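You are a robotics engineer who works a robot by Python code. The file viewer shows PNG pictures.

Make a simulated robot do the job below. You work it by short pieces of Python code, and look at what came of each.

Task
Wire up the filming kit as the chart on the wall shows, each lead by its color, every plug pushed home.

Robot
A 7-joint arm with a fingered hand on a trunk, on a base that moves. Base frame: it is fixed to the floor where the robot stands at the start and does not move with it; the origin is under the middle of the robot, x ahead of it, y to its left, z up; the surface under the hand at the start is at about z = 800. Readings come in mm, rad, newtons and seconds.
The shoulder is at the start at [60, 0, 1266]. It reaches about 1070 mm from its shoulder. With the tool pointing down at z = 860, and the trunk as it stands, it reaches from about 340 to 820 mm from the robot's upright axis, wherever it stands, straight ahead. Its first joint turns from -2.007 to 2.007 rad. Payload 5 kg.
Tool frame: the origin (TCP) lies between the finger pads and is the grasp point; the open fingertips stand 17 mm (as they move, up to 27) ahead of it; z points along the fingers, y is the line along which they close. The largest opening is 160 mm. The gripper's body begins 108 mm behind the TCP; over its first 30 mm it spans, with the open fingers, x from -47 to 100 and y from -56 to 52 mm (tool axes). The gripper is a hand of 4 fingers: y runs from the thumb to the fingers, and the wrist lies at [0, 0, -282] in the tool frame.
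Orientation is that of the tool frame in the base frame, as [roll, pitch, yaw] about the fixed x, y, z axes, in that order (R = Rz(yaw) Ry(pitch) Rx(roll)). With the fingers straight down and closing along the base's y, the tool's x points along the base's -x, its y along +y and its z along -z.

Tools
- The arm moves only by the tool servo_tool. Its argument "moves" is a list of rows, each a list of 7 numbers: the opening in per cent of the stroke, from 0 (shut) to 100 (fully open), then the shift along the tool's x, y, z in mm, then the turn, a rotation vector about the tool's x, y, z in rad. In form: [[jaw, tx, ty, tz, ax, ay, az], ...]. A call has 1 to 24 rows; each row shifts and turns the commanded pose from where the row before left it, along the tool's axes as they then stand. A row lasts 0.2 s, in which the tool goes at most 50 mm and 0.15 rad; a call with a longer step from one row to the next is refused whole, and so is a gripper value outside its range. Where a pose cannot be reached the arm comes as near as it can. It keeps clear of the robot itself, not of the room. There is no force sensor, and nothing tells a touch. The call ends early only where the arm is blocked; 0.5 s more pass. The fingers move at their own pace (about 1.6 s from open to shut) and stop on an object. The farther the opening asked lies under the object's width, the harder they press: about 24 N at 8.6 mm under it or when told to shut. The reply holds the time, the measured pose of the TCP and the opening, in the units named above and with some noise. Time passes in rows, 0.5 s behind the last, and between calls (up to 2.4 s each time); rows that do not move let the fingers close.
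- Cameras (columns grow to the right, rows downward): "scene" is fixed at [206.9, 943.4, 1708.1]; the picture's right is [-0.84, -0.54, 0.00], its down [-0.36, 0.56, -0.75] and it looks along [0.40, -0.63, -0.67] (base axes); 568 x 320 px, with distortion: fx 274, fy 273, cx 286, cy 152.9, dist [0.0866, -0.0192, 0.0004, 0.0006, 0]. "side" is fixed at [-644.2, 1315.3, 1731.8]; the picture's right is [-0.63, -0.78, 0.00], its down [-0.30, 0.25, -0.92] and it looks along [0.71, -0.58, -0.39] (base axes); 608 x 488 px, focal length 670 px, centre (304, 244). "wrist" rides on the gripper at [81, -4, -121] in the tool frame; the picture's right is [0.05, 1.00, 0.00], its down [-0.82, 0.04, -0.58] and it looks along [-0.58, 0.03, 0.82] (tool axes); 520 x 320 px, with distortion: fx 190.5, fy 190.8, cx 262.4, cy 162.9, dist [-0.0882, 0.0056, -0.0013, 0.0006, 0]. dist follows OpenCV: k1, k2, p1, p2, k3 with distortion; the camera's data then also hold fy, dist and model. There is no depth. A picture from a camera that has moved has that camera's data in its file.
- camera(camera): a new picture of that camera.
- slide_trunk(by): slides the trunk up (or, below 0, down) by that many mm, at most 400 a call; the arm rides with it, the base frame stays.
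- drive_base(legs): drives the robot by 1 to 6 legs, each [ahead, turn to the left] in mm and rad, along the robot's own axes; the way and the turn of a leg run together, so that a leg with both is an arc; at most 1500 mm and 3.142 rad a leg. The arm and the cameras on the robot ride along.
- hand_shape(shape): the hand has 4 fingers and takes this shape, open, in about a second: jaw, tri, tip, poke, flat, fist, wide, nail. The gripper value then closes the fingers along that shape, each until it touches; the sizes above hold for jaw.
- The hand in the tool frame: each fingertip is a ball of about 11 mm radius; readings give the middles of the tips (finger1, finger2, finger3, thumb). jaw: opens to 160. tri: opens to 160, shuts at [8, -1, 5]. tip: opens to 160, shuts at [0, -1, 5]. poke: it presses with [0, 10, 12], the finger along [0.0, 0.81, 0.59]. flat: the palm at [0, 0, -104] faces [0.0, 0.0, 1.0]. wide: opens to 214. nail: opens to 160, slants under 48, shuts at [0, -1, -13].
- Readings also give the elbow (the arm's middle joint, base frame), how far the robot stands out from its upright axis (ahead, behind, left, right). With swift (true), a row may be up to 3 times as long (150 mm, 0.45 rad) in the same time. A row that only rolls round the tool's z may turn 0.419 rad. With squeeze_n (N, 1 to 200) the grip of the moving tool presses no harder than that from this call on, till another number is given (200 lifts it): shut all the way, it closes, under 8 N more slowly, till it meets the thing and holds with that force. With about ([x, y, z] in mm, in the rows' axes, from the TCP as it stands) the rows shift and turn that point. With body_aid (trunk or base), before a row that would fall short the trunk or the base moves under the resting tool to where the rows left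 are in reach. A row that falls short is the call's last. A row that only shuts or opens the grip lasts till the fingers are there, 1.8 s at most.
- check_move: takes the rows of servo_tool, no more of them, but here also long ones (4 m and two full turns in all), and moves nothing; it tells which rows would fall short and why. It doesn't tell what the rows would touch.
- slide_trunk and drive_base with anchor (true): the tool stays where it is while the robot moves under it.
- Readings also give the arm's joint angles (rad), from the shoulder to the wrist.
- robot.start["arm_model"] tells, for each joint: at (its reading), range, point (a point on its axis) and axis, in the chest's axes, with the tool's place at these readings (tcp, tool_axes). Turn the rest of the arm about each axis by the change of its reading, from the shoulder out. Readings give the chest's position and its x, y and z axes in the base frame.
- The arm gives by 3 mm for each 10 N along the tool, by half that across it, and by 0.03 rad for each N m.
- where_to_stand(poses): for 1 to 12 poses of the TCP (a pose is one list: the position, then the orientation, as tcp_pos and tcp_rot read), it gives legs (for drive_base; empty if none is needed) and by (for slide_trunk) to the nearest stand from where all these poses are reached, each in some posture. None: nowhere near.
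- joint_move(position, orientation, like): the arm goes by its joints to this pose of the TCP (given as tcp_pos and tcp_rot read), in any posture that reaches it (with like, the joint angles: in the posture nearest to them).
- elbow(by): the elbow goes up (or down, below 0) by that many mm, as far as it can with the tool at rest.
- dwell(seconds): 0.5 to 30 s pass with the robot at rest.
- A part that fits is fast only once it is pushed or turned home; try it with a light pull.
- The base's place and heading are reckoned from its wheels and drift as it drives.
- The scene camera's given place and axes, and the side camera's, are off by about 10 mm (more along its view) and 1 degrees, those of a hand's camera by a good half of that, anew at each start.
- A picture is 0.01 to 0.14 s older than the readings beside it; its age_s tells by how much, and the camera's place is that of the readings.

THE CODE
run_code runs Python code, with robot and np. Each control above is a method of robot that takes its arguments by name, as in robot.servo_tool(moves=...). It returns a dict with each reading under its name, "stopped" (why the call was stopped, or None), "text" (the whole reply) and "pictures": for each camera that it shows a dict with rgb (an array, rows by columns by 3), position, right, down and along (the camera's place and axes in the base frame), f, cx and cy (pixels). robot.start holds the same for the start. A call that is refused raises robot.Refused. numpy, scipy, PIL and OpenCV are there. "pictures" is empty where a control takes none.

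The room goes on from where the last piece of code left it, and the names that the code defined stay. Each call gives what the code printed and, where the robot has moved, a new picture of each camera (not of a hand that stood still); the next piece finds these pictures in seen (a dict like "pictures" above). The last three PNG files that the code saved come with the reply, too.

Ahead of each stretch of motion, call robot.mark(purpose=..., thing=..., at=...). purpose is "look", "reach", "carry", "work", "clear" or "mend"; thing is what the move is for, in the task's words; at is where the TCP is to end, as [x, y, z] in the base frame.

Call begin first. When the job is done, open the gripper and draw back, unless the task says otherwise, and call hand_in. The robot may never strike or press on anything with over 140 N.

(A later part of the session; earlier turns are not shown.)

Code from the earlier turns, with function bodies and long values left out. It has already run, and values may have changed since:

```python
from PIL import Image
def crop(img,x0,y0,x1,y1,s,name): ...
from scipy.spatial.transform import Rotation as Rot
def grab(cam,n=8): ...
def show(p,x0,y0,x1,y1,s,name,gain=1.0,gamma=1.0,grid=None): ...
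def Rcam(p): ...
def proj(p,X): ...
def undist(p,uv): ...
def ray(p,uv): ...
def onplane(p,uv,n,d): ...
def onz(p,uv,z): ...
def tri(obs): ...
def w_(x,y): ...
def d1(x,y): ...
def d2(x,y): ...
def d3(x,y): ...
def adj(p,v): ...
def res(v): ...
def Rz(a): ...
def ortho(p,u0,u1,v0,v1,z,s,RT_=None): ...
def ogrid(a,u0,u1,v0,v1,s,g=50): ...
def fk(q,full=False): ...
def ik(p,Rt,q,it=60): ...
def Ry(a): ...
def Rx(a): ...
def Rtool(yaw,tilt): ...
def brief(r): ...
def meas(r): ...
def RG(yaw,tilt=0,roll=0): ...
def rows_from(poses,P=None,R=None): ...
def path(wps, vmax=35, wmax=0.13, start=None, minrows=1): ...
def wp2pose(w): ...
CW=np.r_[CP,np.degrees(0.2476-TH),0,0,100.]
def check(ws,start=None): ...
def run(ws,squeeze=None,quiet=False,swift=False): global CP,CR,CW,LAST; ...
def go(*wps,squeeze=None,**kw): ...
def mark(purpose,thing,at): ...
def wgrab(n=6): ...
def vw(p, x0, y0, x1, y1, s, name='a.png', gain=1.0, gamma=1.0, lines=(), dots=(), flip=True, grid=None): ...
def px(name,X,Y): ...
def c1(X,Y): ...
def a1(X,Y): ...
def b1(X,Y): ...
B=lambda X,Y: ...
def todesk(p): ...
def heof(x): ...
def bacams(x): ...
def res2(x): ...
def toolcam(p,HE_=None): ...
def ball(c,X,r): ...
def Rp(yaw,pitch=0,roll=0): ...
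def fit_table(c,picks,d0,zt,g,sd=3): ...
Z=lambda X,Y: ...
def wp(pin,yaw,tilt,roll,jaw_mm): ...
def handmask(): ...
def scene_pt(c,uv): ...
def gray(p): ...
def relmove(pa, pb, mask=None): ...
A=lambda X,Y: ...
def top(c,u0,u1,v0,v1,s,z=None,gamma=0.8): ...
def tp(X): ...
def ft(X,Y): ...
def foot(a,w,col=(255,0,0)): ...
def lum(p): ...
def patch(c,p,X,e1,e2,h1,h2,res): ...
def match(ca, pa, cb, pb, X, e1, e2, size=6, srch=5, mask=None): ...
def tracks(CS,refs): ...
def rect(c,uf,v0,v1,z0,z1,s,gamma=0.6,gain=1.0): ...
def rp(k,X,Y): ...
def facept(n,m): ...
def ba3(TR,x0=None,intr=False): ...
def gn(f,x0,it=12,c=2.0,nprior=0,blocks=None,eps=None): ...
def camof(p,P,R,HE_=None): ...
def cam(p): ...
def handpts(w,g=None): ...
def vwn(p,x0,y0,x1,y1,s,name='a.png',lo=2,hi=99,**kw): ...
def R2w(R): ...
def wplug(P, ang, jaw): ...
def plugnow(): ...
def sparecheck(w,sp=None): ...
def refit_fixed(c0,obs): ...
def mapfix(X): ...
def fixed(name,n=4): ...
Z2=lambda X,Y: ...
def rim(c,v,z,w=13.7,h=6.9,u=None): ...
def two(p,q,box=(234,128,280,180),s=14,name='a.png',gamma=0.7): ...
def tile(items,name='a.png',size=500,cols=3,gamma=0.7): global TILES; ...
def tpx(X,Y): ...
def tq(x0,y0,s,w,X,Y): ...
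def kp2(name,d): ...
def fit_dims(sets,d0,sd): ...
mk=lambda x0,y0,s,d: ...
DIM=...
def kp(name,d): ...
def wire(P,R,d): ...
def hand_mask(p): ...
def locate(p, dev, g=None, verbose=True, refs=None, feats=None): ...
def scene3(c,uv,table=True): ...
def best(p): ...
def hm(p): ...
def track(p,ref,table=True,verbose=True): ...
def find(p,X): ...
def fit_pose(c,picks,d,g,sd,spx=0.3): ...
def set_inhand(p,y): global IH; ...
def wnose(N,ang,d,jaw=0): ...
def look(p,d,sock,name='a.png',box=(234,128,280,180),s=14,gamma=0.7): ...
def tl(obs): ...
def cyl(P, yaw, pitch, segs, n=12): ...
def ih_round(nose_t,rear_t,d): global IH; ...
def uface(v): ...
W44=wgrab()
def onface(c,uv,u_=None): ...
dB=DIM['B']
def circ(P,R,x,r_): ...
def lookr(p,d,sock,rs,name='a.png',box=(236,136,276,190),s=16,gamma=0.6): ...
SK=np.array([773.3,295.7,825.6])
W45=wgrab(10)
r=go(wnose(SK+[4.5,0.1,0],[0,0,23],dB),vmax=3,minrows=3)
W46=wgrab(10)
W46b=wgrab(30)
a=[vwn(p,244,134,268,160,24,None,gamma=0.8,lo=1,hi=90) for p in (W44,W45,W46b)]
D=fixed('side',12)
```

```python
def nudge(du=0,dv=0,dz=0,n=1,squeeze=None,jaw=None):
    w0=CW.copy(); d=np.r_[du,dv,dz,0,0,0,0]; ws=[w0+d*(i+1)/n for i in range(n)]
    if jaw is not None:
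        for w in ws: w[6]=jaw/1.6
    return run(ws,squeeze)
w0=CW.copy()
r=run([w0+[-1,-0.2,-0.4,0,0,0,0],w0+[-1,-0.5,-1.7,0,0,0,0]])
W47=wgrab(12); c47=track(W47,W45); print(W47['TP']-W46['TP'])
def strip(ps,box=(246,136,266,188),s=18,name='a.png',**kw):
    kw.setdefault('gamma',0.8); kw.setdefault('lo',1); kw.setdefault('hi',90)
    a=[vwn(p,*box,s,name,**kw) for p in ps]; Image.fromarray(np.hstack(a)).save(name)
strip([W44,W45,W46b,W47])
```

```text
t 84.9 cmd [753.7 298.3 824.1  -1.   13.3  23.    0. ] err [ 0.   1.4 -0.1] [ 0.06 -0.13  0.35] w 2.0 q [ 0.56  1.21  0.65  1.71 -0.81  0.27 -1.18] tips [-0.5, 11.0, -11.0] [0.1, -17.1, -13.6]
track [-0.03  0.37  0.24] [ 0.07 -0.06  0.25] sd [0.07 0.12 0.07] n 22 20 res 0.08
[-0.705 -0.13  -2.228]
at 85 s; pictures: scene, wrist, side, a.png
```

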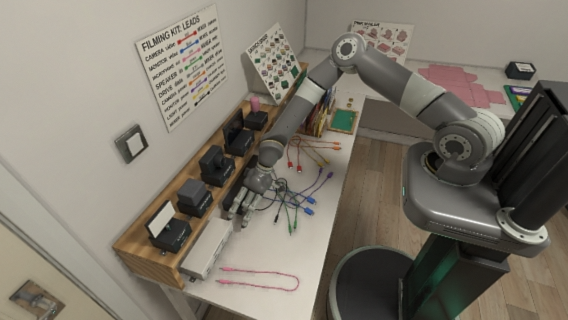

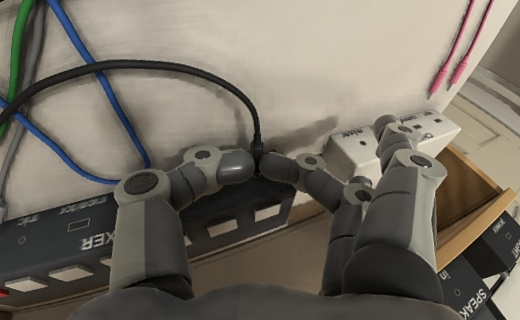

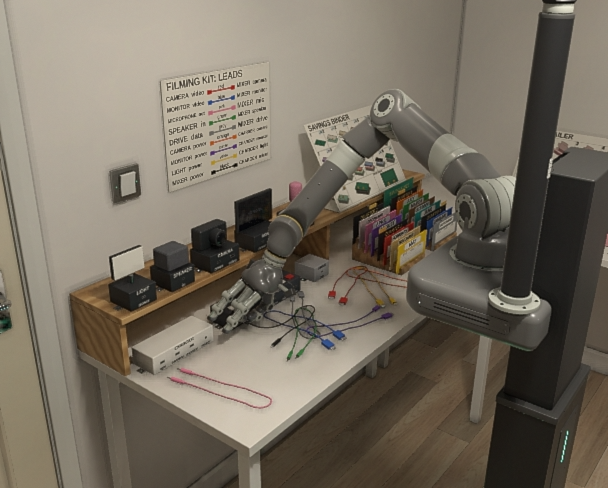

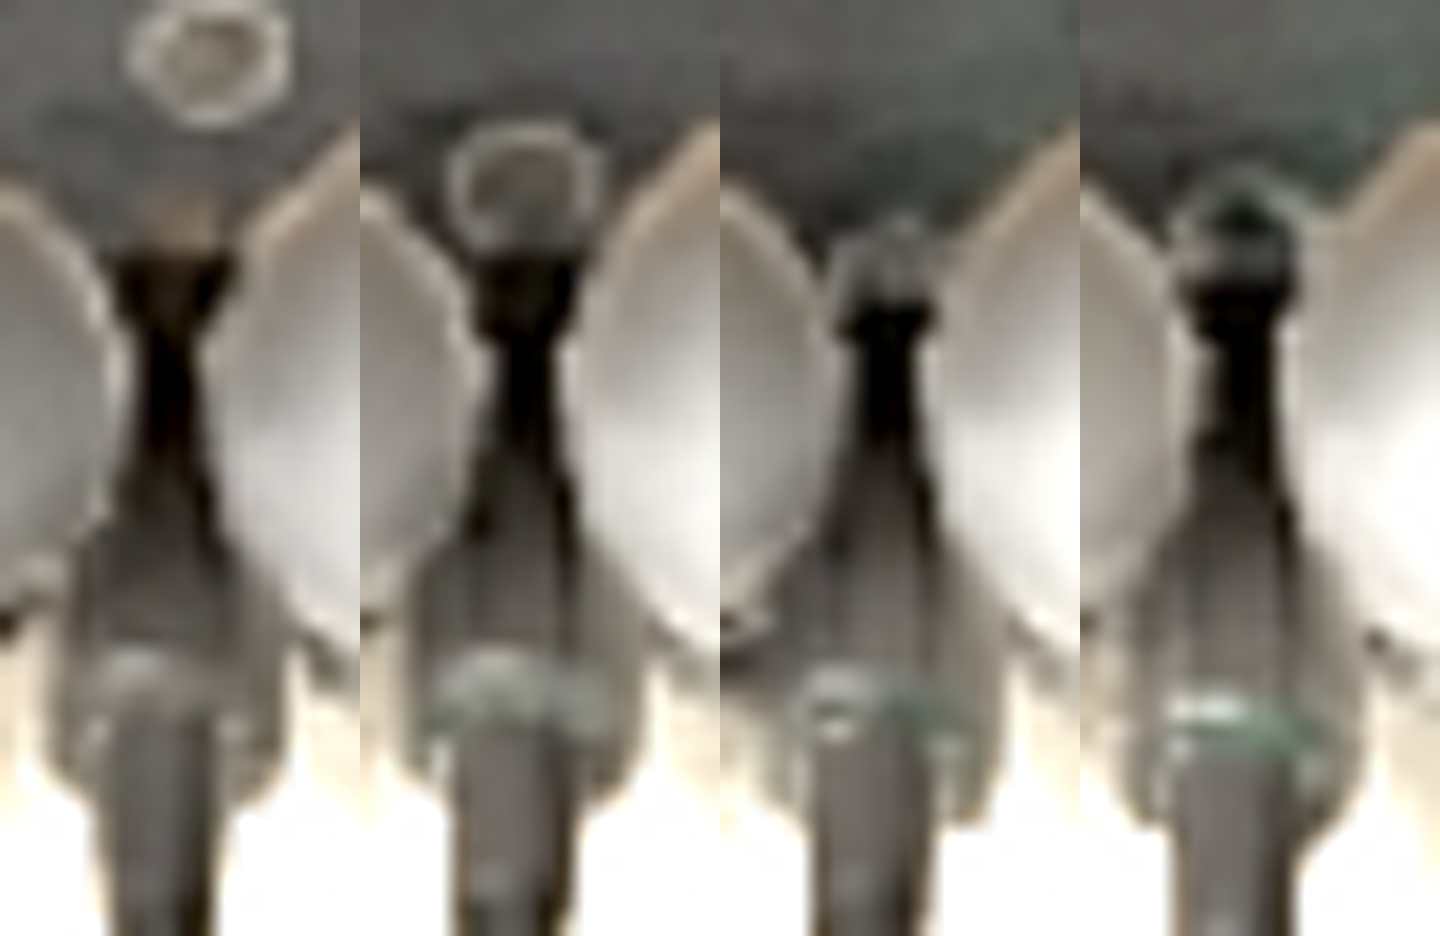

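```python
w0=CW.copy()
r=run([w0+[0,-0.2,0.3,0,0,0,0],w0+[3,-0.3,0.4,0,0,0,0],w0+[6.5,-0.3,0.4,0,0,0,0],w0+[9.5,-0.3,0.4,0,0,0,0]],squeeze=24); print(r['fingertips'])
W48=wgrab(12); c48=track(W48,W45); print(W48['TP']-W47['TP'])
strip([W45,W46b,W47,W48])
D=fixed('side',12); vwn(D,225,305,275,345,22,'c.png',flip=False,gamma=0.6);
```

```text
t 86.1 cmd [763.2 298.  824.5  -1.   13.3  23.    0. ] err [-4.1  0.3  0.4] [0.03 0.16 0.4 ] w 0.9 q [ 0.56  1.22  0.67  1.68 -0.81  0.3  -1.2 ] tips [-0.5, 11.0, -11.0] [-0.3, -14.4, -13.6]
[[30.3, 95.4, 4.1], [-0.5, 11.0, -11.0], [-29.5, 95.6, 3.8], [-0.3, -14.4, -13.6]]
track [-4.19  0.94 -0.9 ] [0.05 0.22 0.37] sd [0.1  0.16 0.09] n 18 19 res 0.11
[ 5.341  0.265 -0.742]
at 86 s; pictures: scene, wrist, side, a.png, c.png
```

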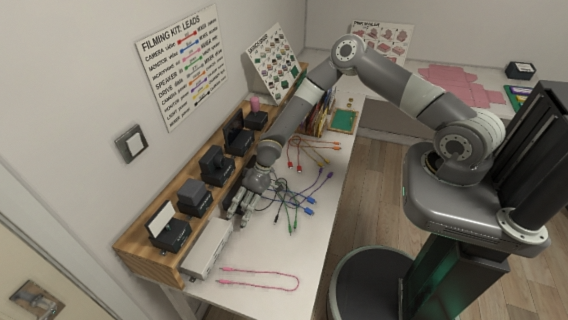

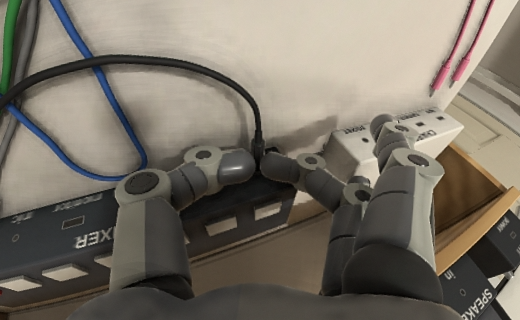

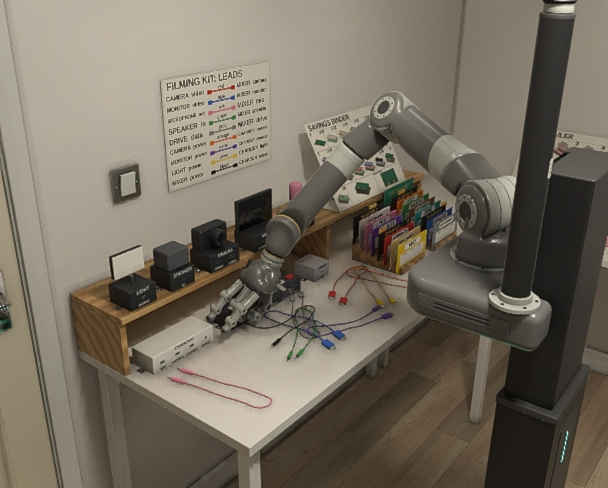

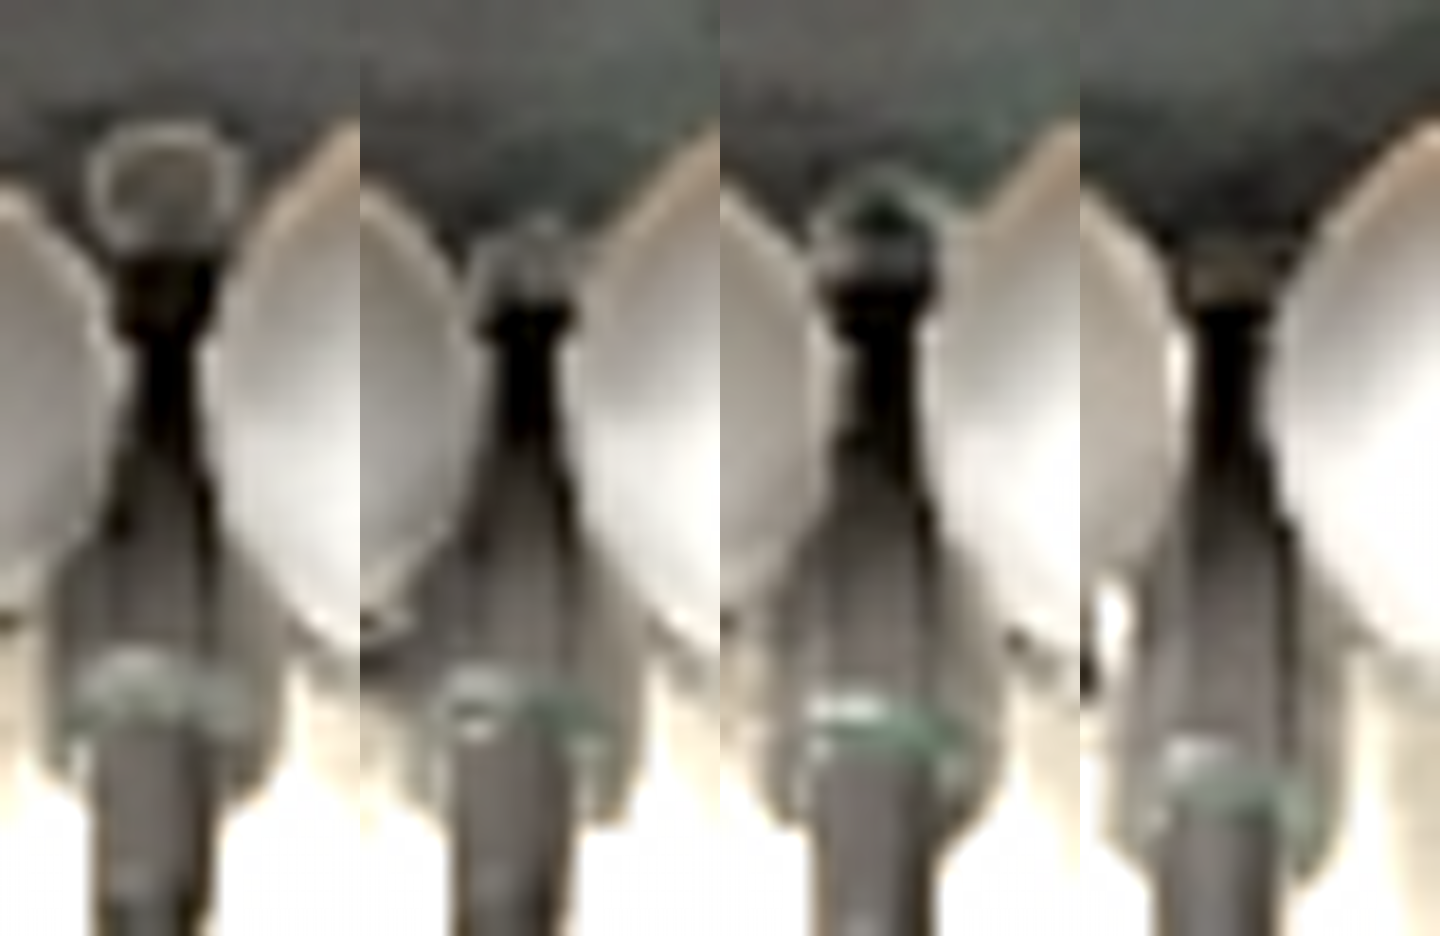

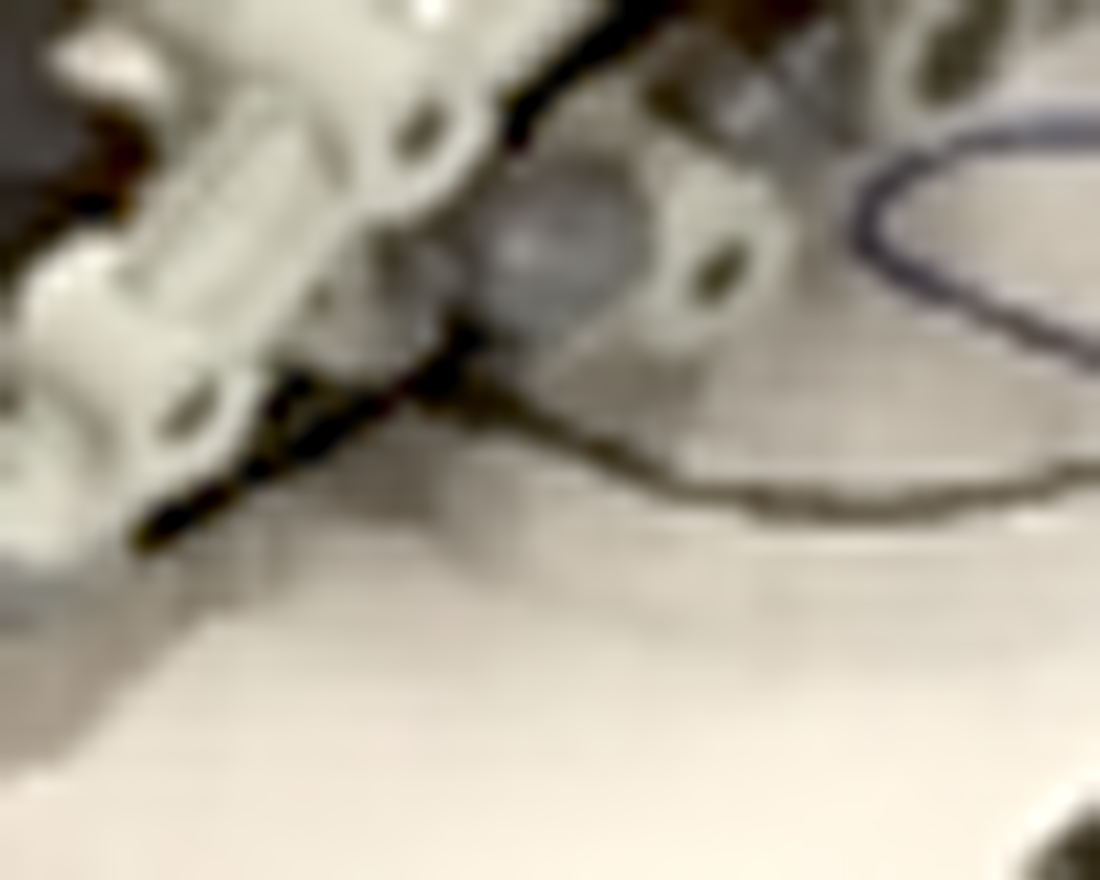

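```python
sp=px('a',165,185); SK=onface(best(W45),sp); print(SK)
def over(p,P,R,d,sock,rs,box=(242,132,270,188),s=17):
    c=best(p)
    L=[(proj(c,circ(P,R,x,r_)),(0,255,0)) for x,r_ in [(-d[0],d[1]/2),(0,d[1]/2)]]+[(proj(c,circ(np.array(sock,float),np.eye(3),0,rs)),(255,0,0))]
    return vwn(p,*box,s,None,gamma=0.8,lo=1,hi=90,lines=L)
W48b=wgrab(30); W48b['TP'],W48b['TR']=W48['TP'],W48['TR']
a=[vwn(W48b,242,132,270,188,17,None,gamma=0.8,lo=1,hi=90)]+[over(W48b,SK-[g,0,0],np.eye(3),dB,SK,3.9) for g in (0,4.5)]
Image.fromarray(np.hstack(a)).save('a.png')
S=fixed('scene',20); vwn(S,225,185,275,230,22,'b.png',flip=False,gamma=0.6,lines=[(proj(S,circ(SK,np.eye(3),x,5)),(0,255,0)) for x in (0,-27)])
vwn(D,225,305,275,345,22,'c.png',flip=False,gamma=0.6,lines=[(proj(D,circ(SK+[0,2,0],np.eye(3),x,5)),(0,255,0)) for x in (0,-27)]);
```

```text
[773.295 295.372 826.485]
at 86 s; pictures: a.png, b.png, c.png
```

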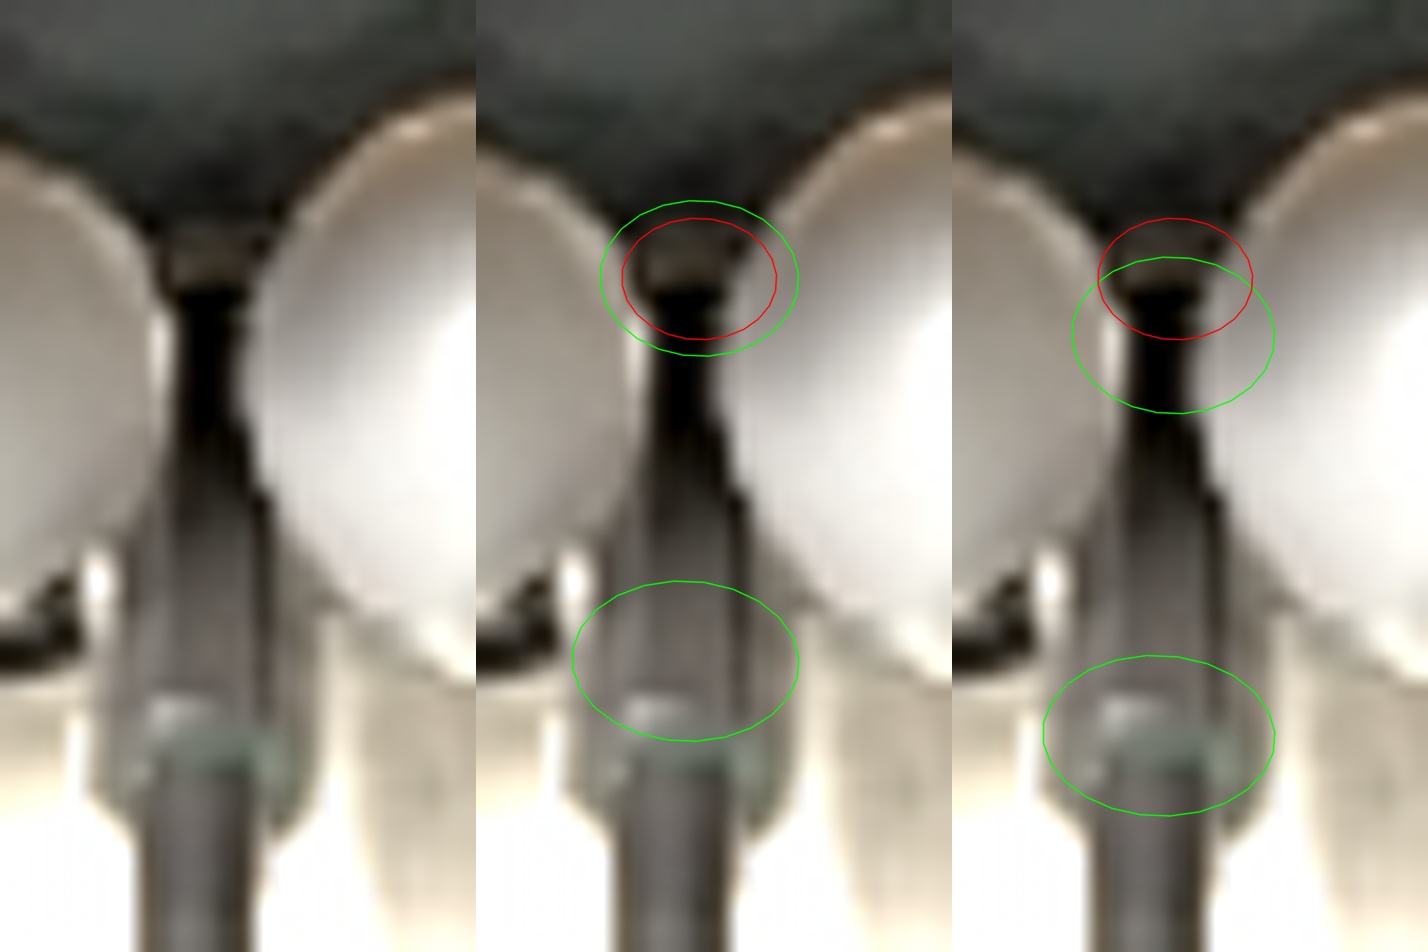

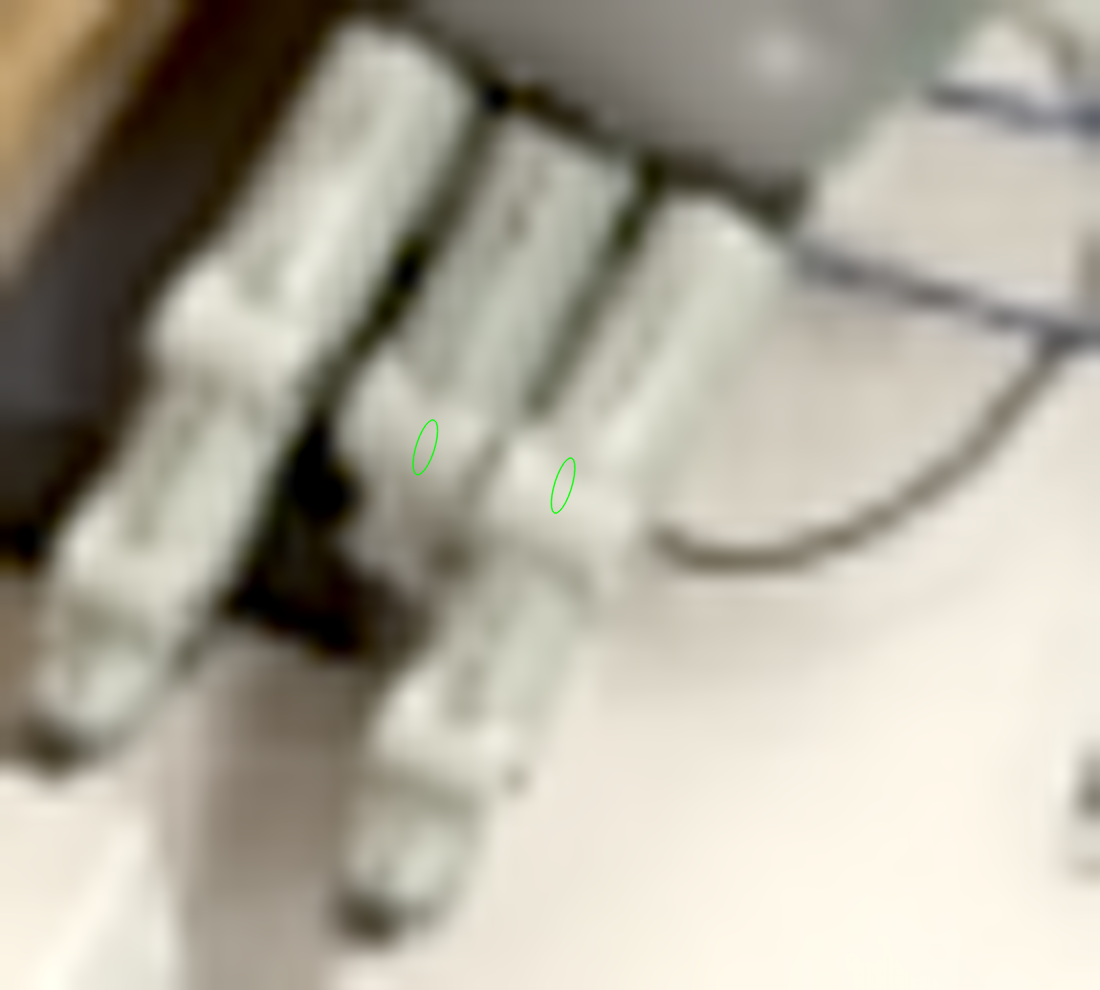

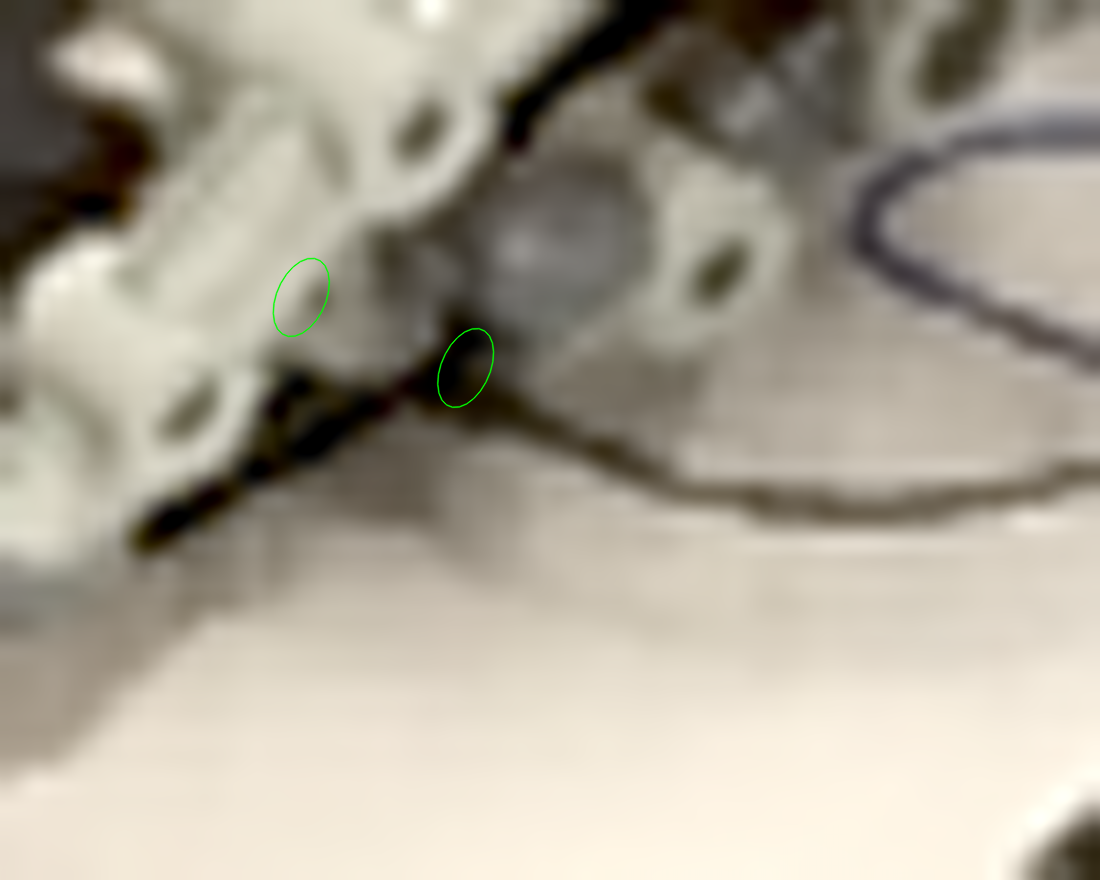

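```python
r=nudge(-4.6,-0.5,0.8,n=2); print(r['fingertips'])
W49=wgrab(20); c49=track(W49,W45); print(W49['TP']-W48['TP'])
a=[vwn(W49,242,132,270,188,17,None,gamma=0.8,lo=1,hi=90)]+[over(W49,SK-[g,0,0],np.eye(3),dB,SK,3.9) for g in (6.6,)]+[over(W48b,SK-[g,0,0],np.eye(3),dB,SK,3.9) for g in (6.6,)]
Image.fromarray(np.hstack(a)).save('a.png')
```

```text
t 86.8 cmd [758.6 297.5 825.3  -1.   13.3  23.    0. ] err [-0.8  0.8 -1.8] [ 0.01 -0.07  0.34] w 0.0 q [ 0.56  1.22  0.66  1.69 -0.81  0.3  -1.19] tips [-0.5, 11.0, -11.0] [-0.3, -14.4, -13.6]
[[30.8, 95.7, 4.9], [-0.5, 11.0, -11.0], [-29.5, 95.6, 3.8], [-0.3, -14.4, -13.6]]
track [ 0.31  1.2  -0.95] [0.03 0.04 0.32] sd [0.08 0.14 0.08] n 20 16 res 0.1
[-0.097 -0.239  0.756]
at 87 s; pictures: scene, wrist, side, a.png
```

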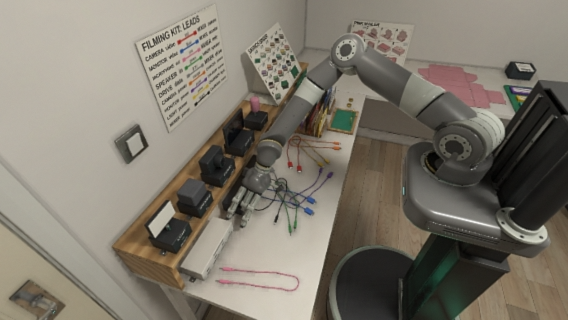

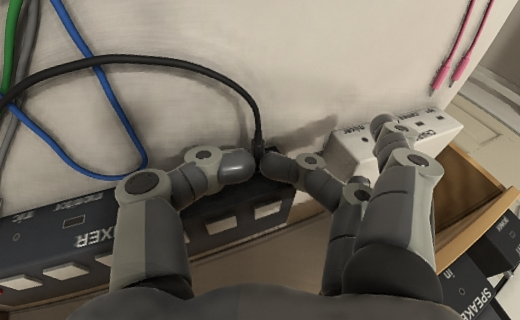

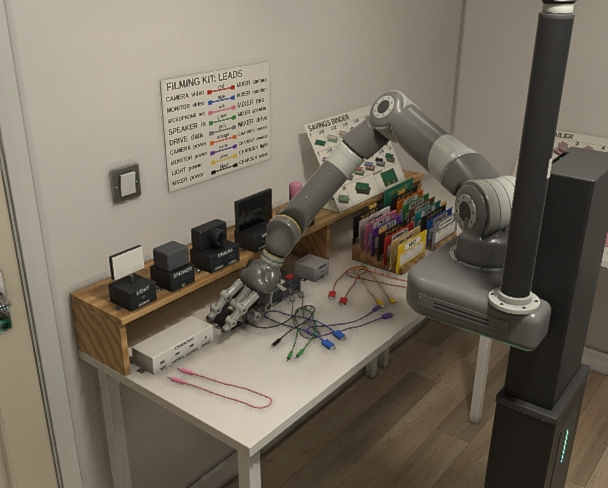

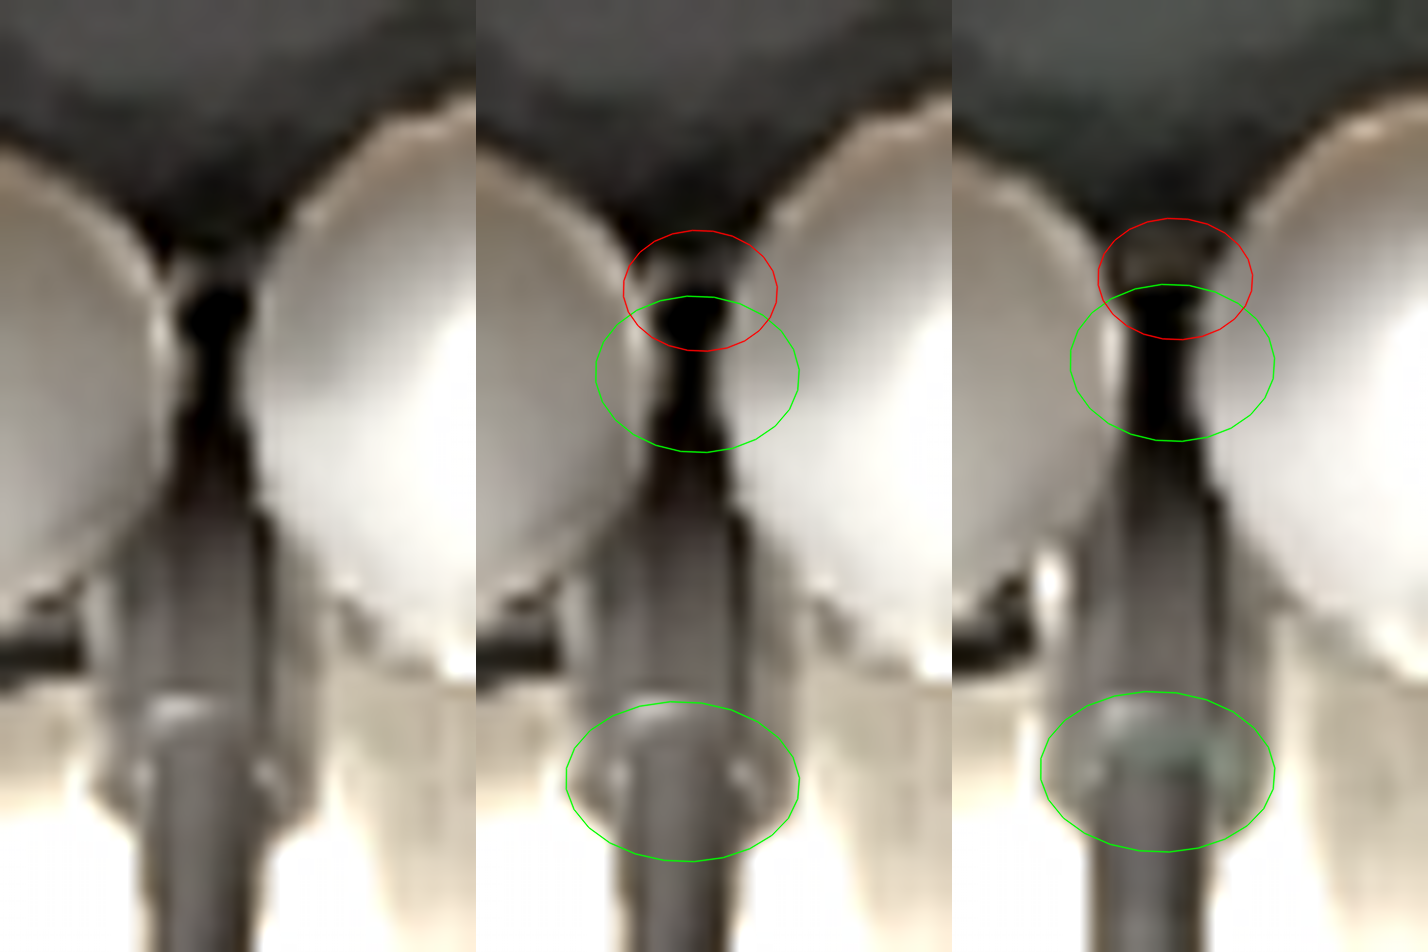

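```python
def pivot(w,N,dyaw=0,dpitch=0,droll=0,d=(0,0,0)):
    P,R,j=wp2pose(w); Q=Rp(dyaw,dpitch,droll); y_,t_,r_=R2w(Q@R); y_+=360*np.round((w[3]-y_)/360)
    return np.r_[np.array(N)+Q@(P-N)+d,y_,t_,r_,w[6]]
w0=CW.copy(); N=np.array([775,294.3,826.5])
r=run([pivot(w0,N,0,-2,d=(0,0,0.3)),pivot(w0,N,0,-4,d=(1,0,0.6)),pivot(w0,N,0,-4,d=(3,0,0.6))]); print(r['fingertips'])
W50=wgrab(12); c50=track(W50,W45); print(W50['TP']-W49['TP'])
a=[vwn(W50,242,132,270,188,17,None,gamma=0.8,lo=1,hi=90)]+[over(W50,SK-[g,0,0],np.eye(3),dB,SK,3.9) for g in (6.6,3)]
Image.fromarray(np.hstack(a)).save('a.png')
```

```text
t 87.7 cmd [761.6 297.5 827.   -2.7   9.   22.9   0. ] err [-2.8  1.6 -0.8] [-0.03  0.2   0.31] w 0.0 q [ 0.56  1.24  0.71  1.63 -0.8   0.44 -1.26] tips [-0.5, 11.0, -11.0] [-0.3, -14.4, -13.6]
[[30.8, 95.7, 4.9], [-0.5, 11.0, -11.0], [-29.5, 95.6, 3.8], [-0.3, -14.4, -13.6]]
track [-2.88  1.06 -0.7 ] [-0.02  0.31  0.25] sd [0.09 0.13 0.09] n 22 21 res 0.13
[-0.233 -0.14   1.997]
at 88 s; pictures: scene, wrist, side, a.png
```

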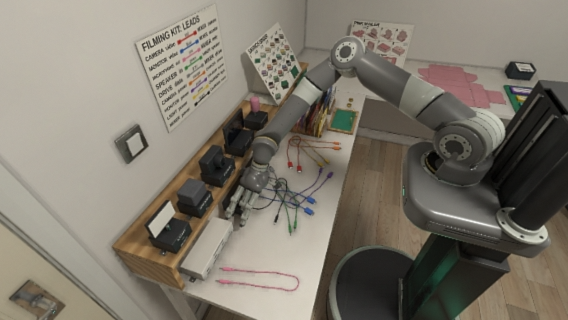

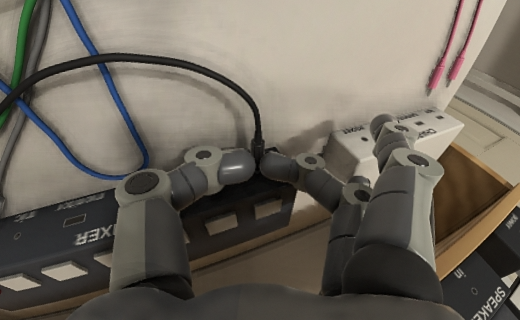

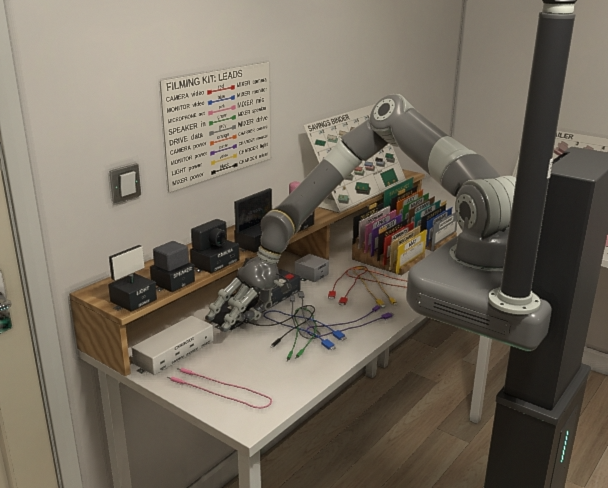

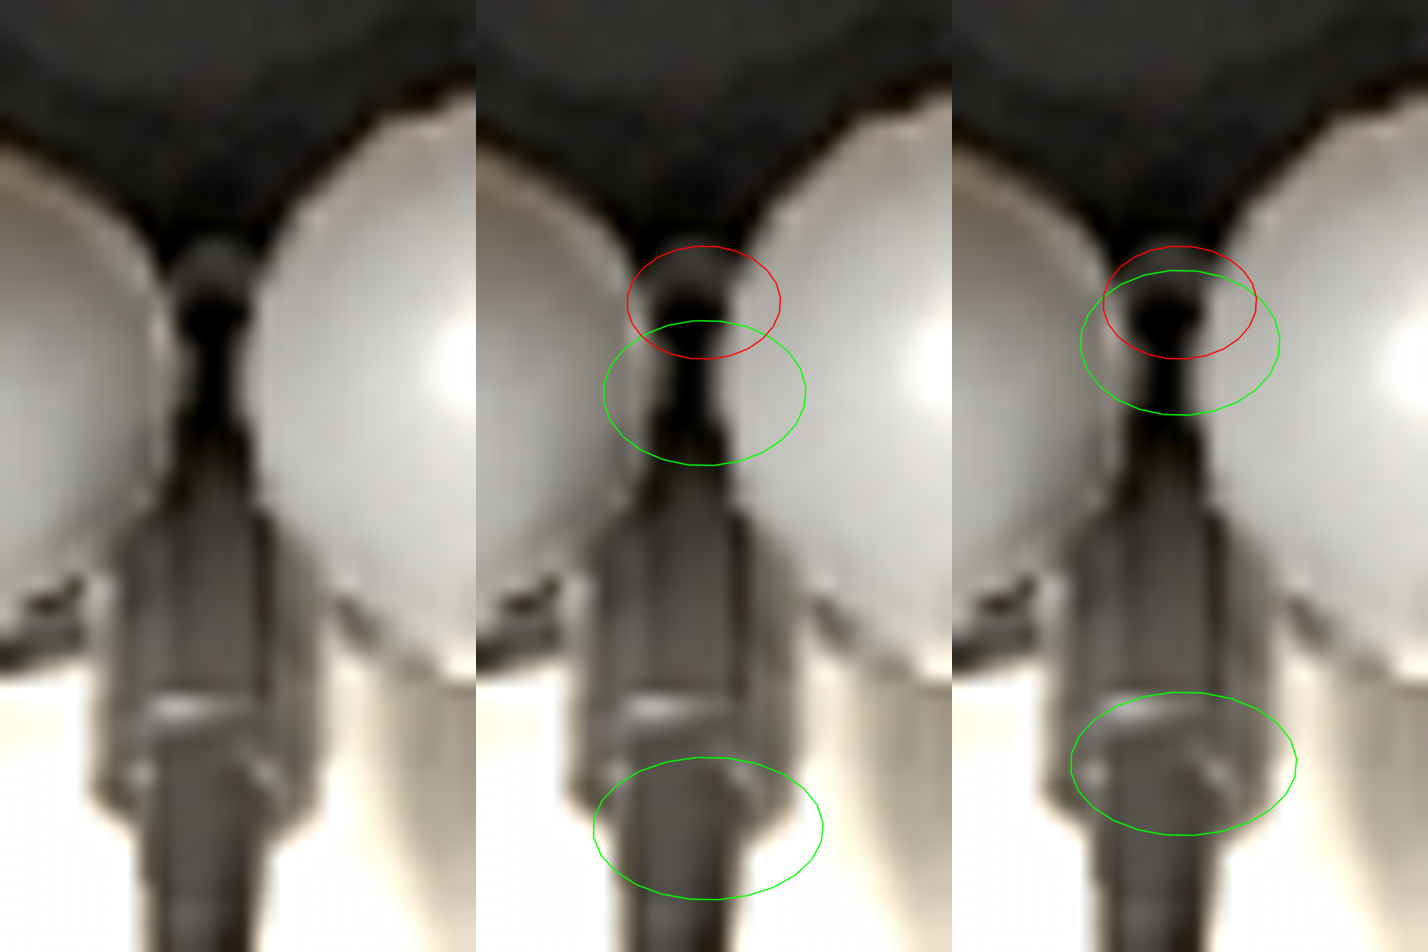

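```python
def over2(p,sock,rs,box=(244,164,268,190),s=18,hi=85):
    c=best(p); return vwn(p,*box,s,None,gamma=0.7,lo=1,hi=hi,lines=[(proj(c,circ(np.array(sock,float),np.eye(3),0,rs)),(255,0,0))])
W50b=wgrab(30); W50b['TP'],W50b['TR']=W50['TP'],W50['TR']
row1=np.hstack([vwn(p,244,164,268,190,18,None,gamma=0.7,lo=1,hi=85) for p in (W46b,W47,W48b,W50b)])
row2=np.hstack([over2(p,SK,3.9) for p in (W46b,W47,W48b,W50b)])
Image.fromarray(np.vstack([row1,row2])).save('a.png')
```

```text
at 88 s; pictures: a.png
```

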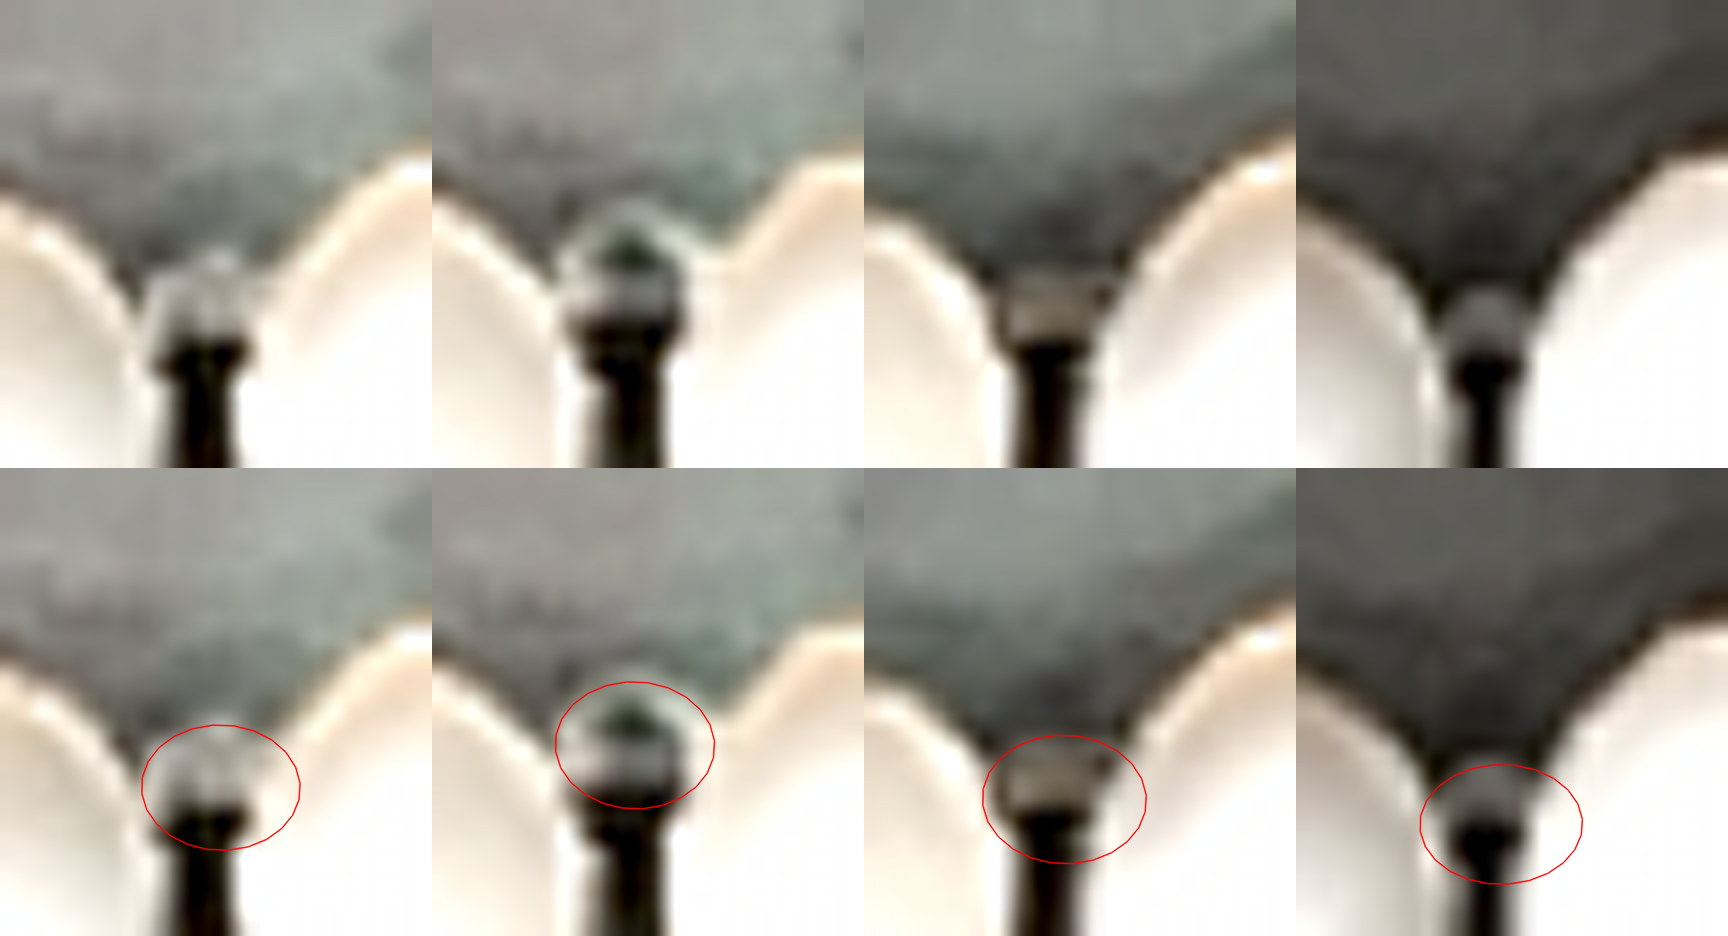

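```python
w0=CW.copy()
r=run([w0+[-3.4,0,0,0,0,0,0],w0+[-3.5,-0.1,-2.0,0,0,0,0]])
W51=wgrab(20); c51=track(W51,W45); print(W51['TP']-W50['TP'])
def pair(ps,sock,rs,name='a.png',box=(244,164,268,190),s=18,hi=85):
    row1=np.hstack([vwn(p,*box,s,name,gamma=0.7,lo=1,hi=hi) for p in ps]); row2=np.hstack([over2(p,sock,rs,box,s,hi) for p in ps])
    Image.fromarray(np.vstack([row1,row2])).save(name)
pair([W50b,W51],SK,3.9)
```

```text
t 88.4 cmd [758.1 297.4 825.   -2.7   9.   22.9   0. ] err [0.5 1.6 0.8] [0.01 0.02 0.31] w 0.0 q [ 0.57  1.24  0.7   1.63 -0.8   0.43 -1.26] tips [-0.5, 11.0, -11.0] [-0.3, -14.4, -13.6]
track [0.54 1.14 0.93] [0.   0.1  0.25] sd [0.09 0.14 0.09] n 20 21 res 0.14
[-0.085 -0.024 -0.371]
at 88 s; pictures: scene, wrist, side, a.png
```

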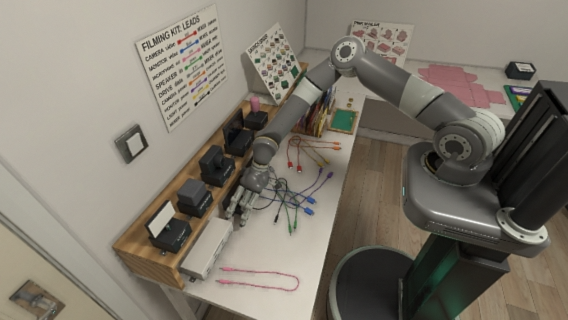

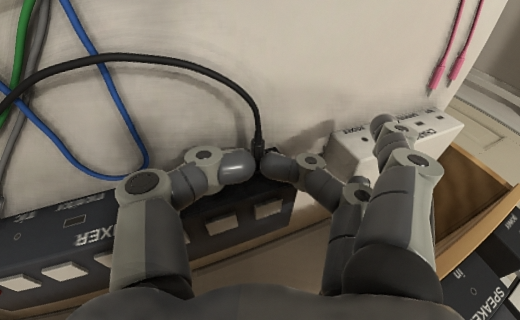

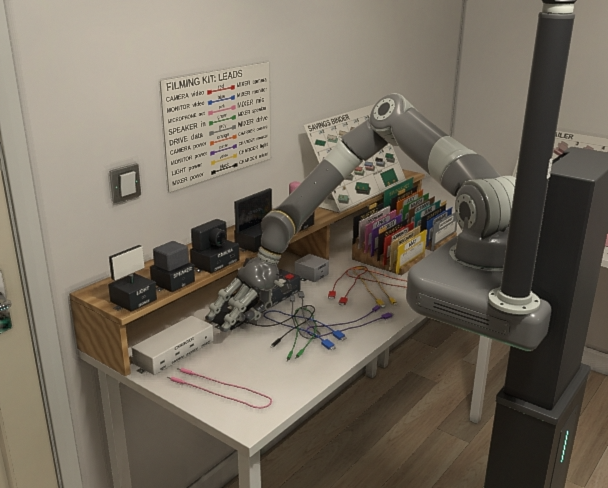

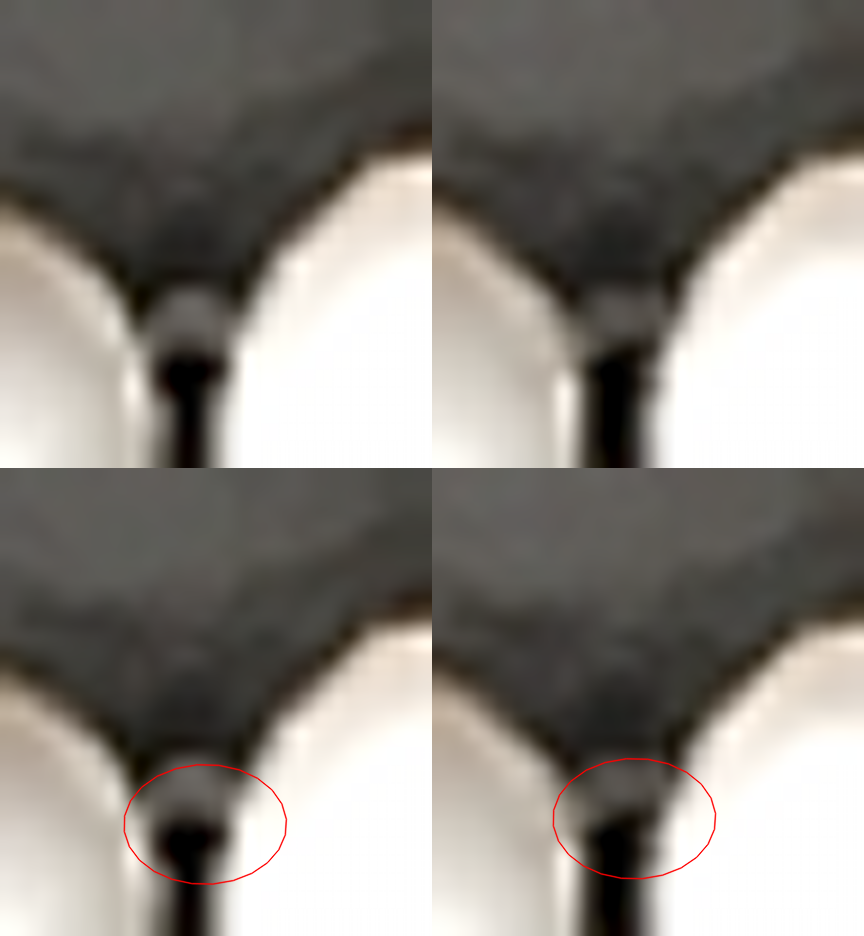

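```python
r=nudge(-2.0,0,0)
W52=wgrab(20); c52=track(W52,W45); print(W52['TP']-W51['TP'])
pair([W50b,W51,W52],SK,3.9)
```

```text
t 88.7 cmd [756.1 297.4 825.   -2.7   9.   22.9   0. ] err [2.5 1.6 0.7] [ 0.1  -0.22  0.39] w 0.0 q [ 0.57  1.24  0.7   1.64 -0.8   0.43 -1.25] tips [-0.5, 11.0, -11.0] [-0.3, -14.4, -13.6]
track [2.5  1.09 0.9 ] [ 0.01 -0.09  0.26] sd [0.09 0.14 0.09] n 20 19 res 0.12
[-0.038 -0.05  -0.03 ]
at 89 s; pictures: scene, wrist, side, a.png
```

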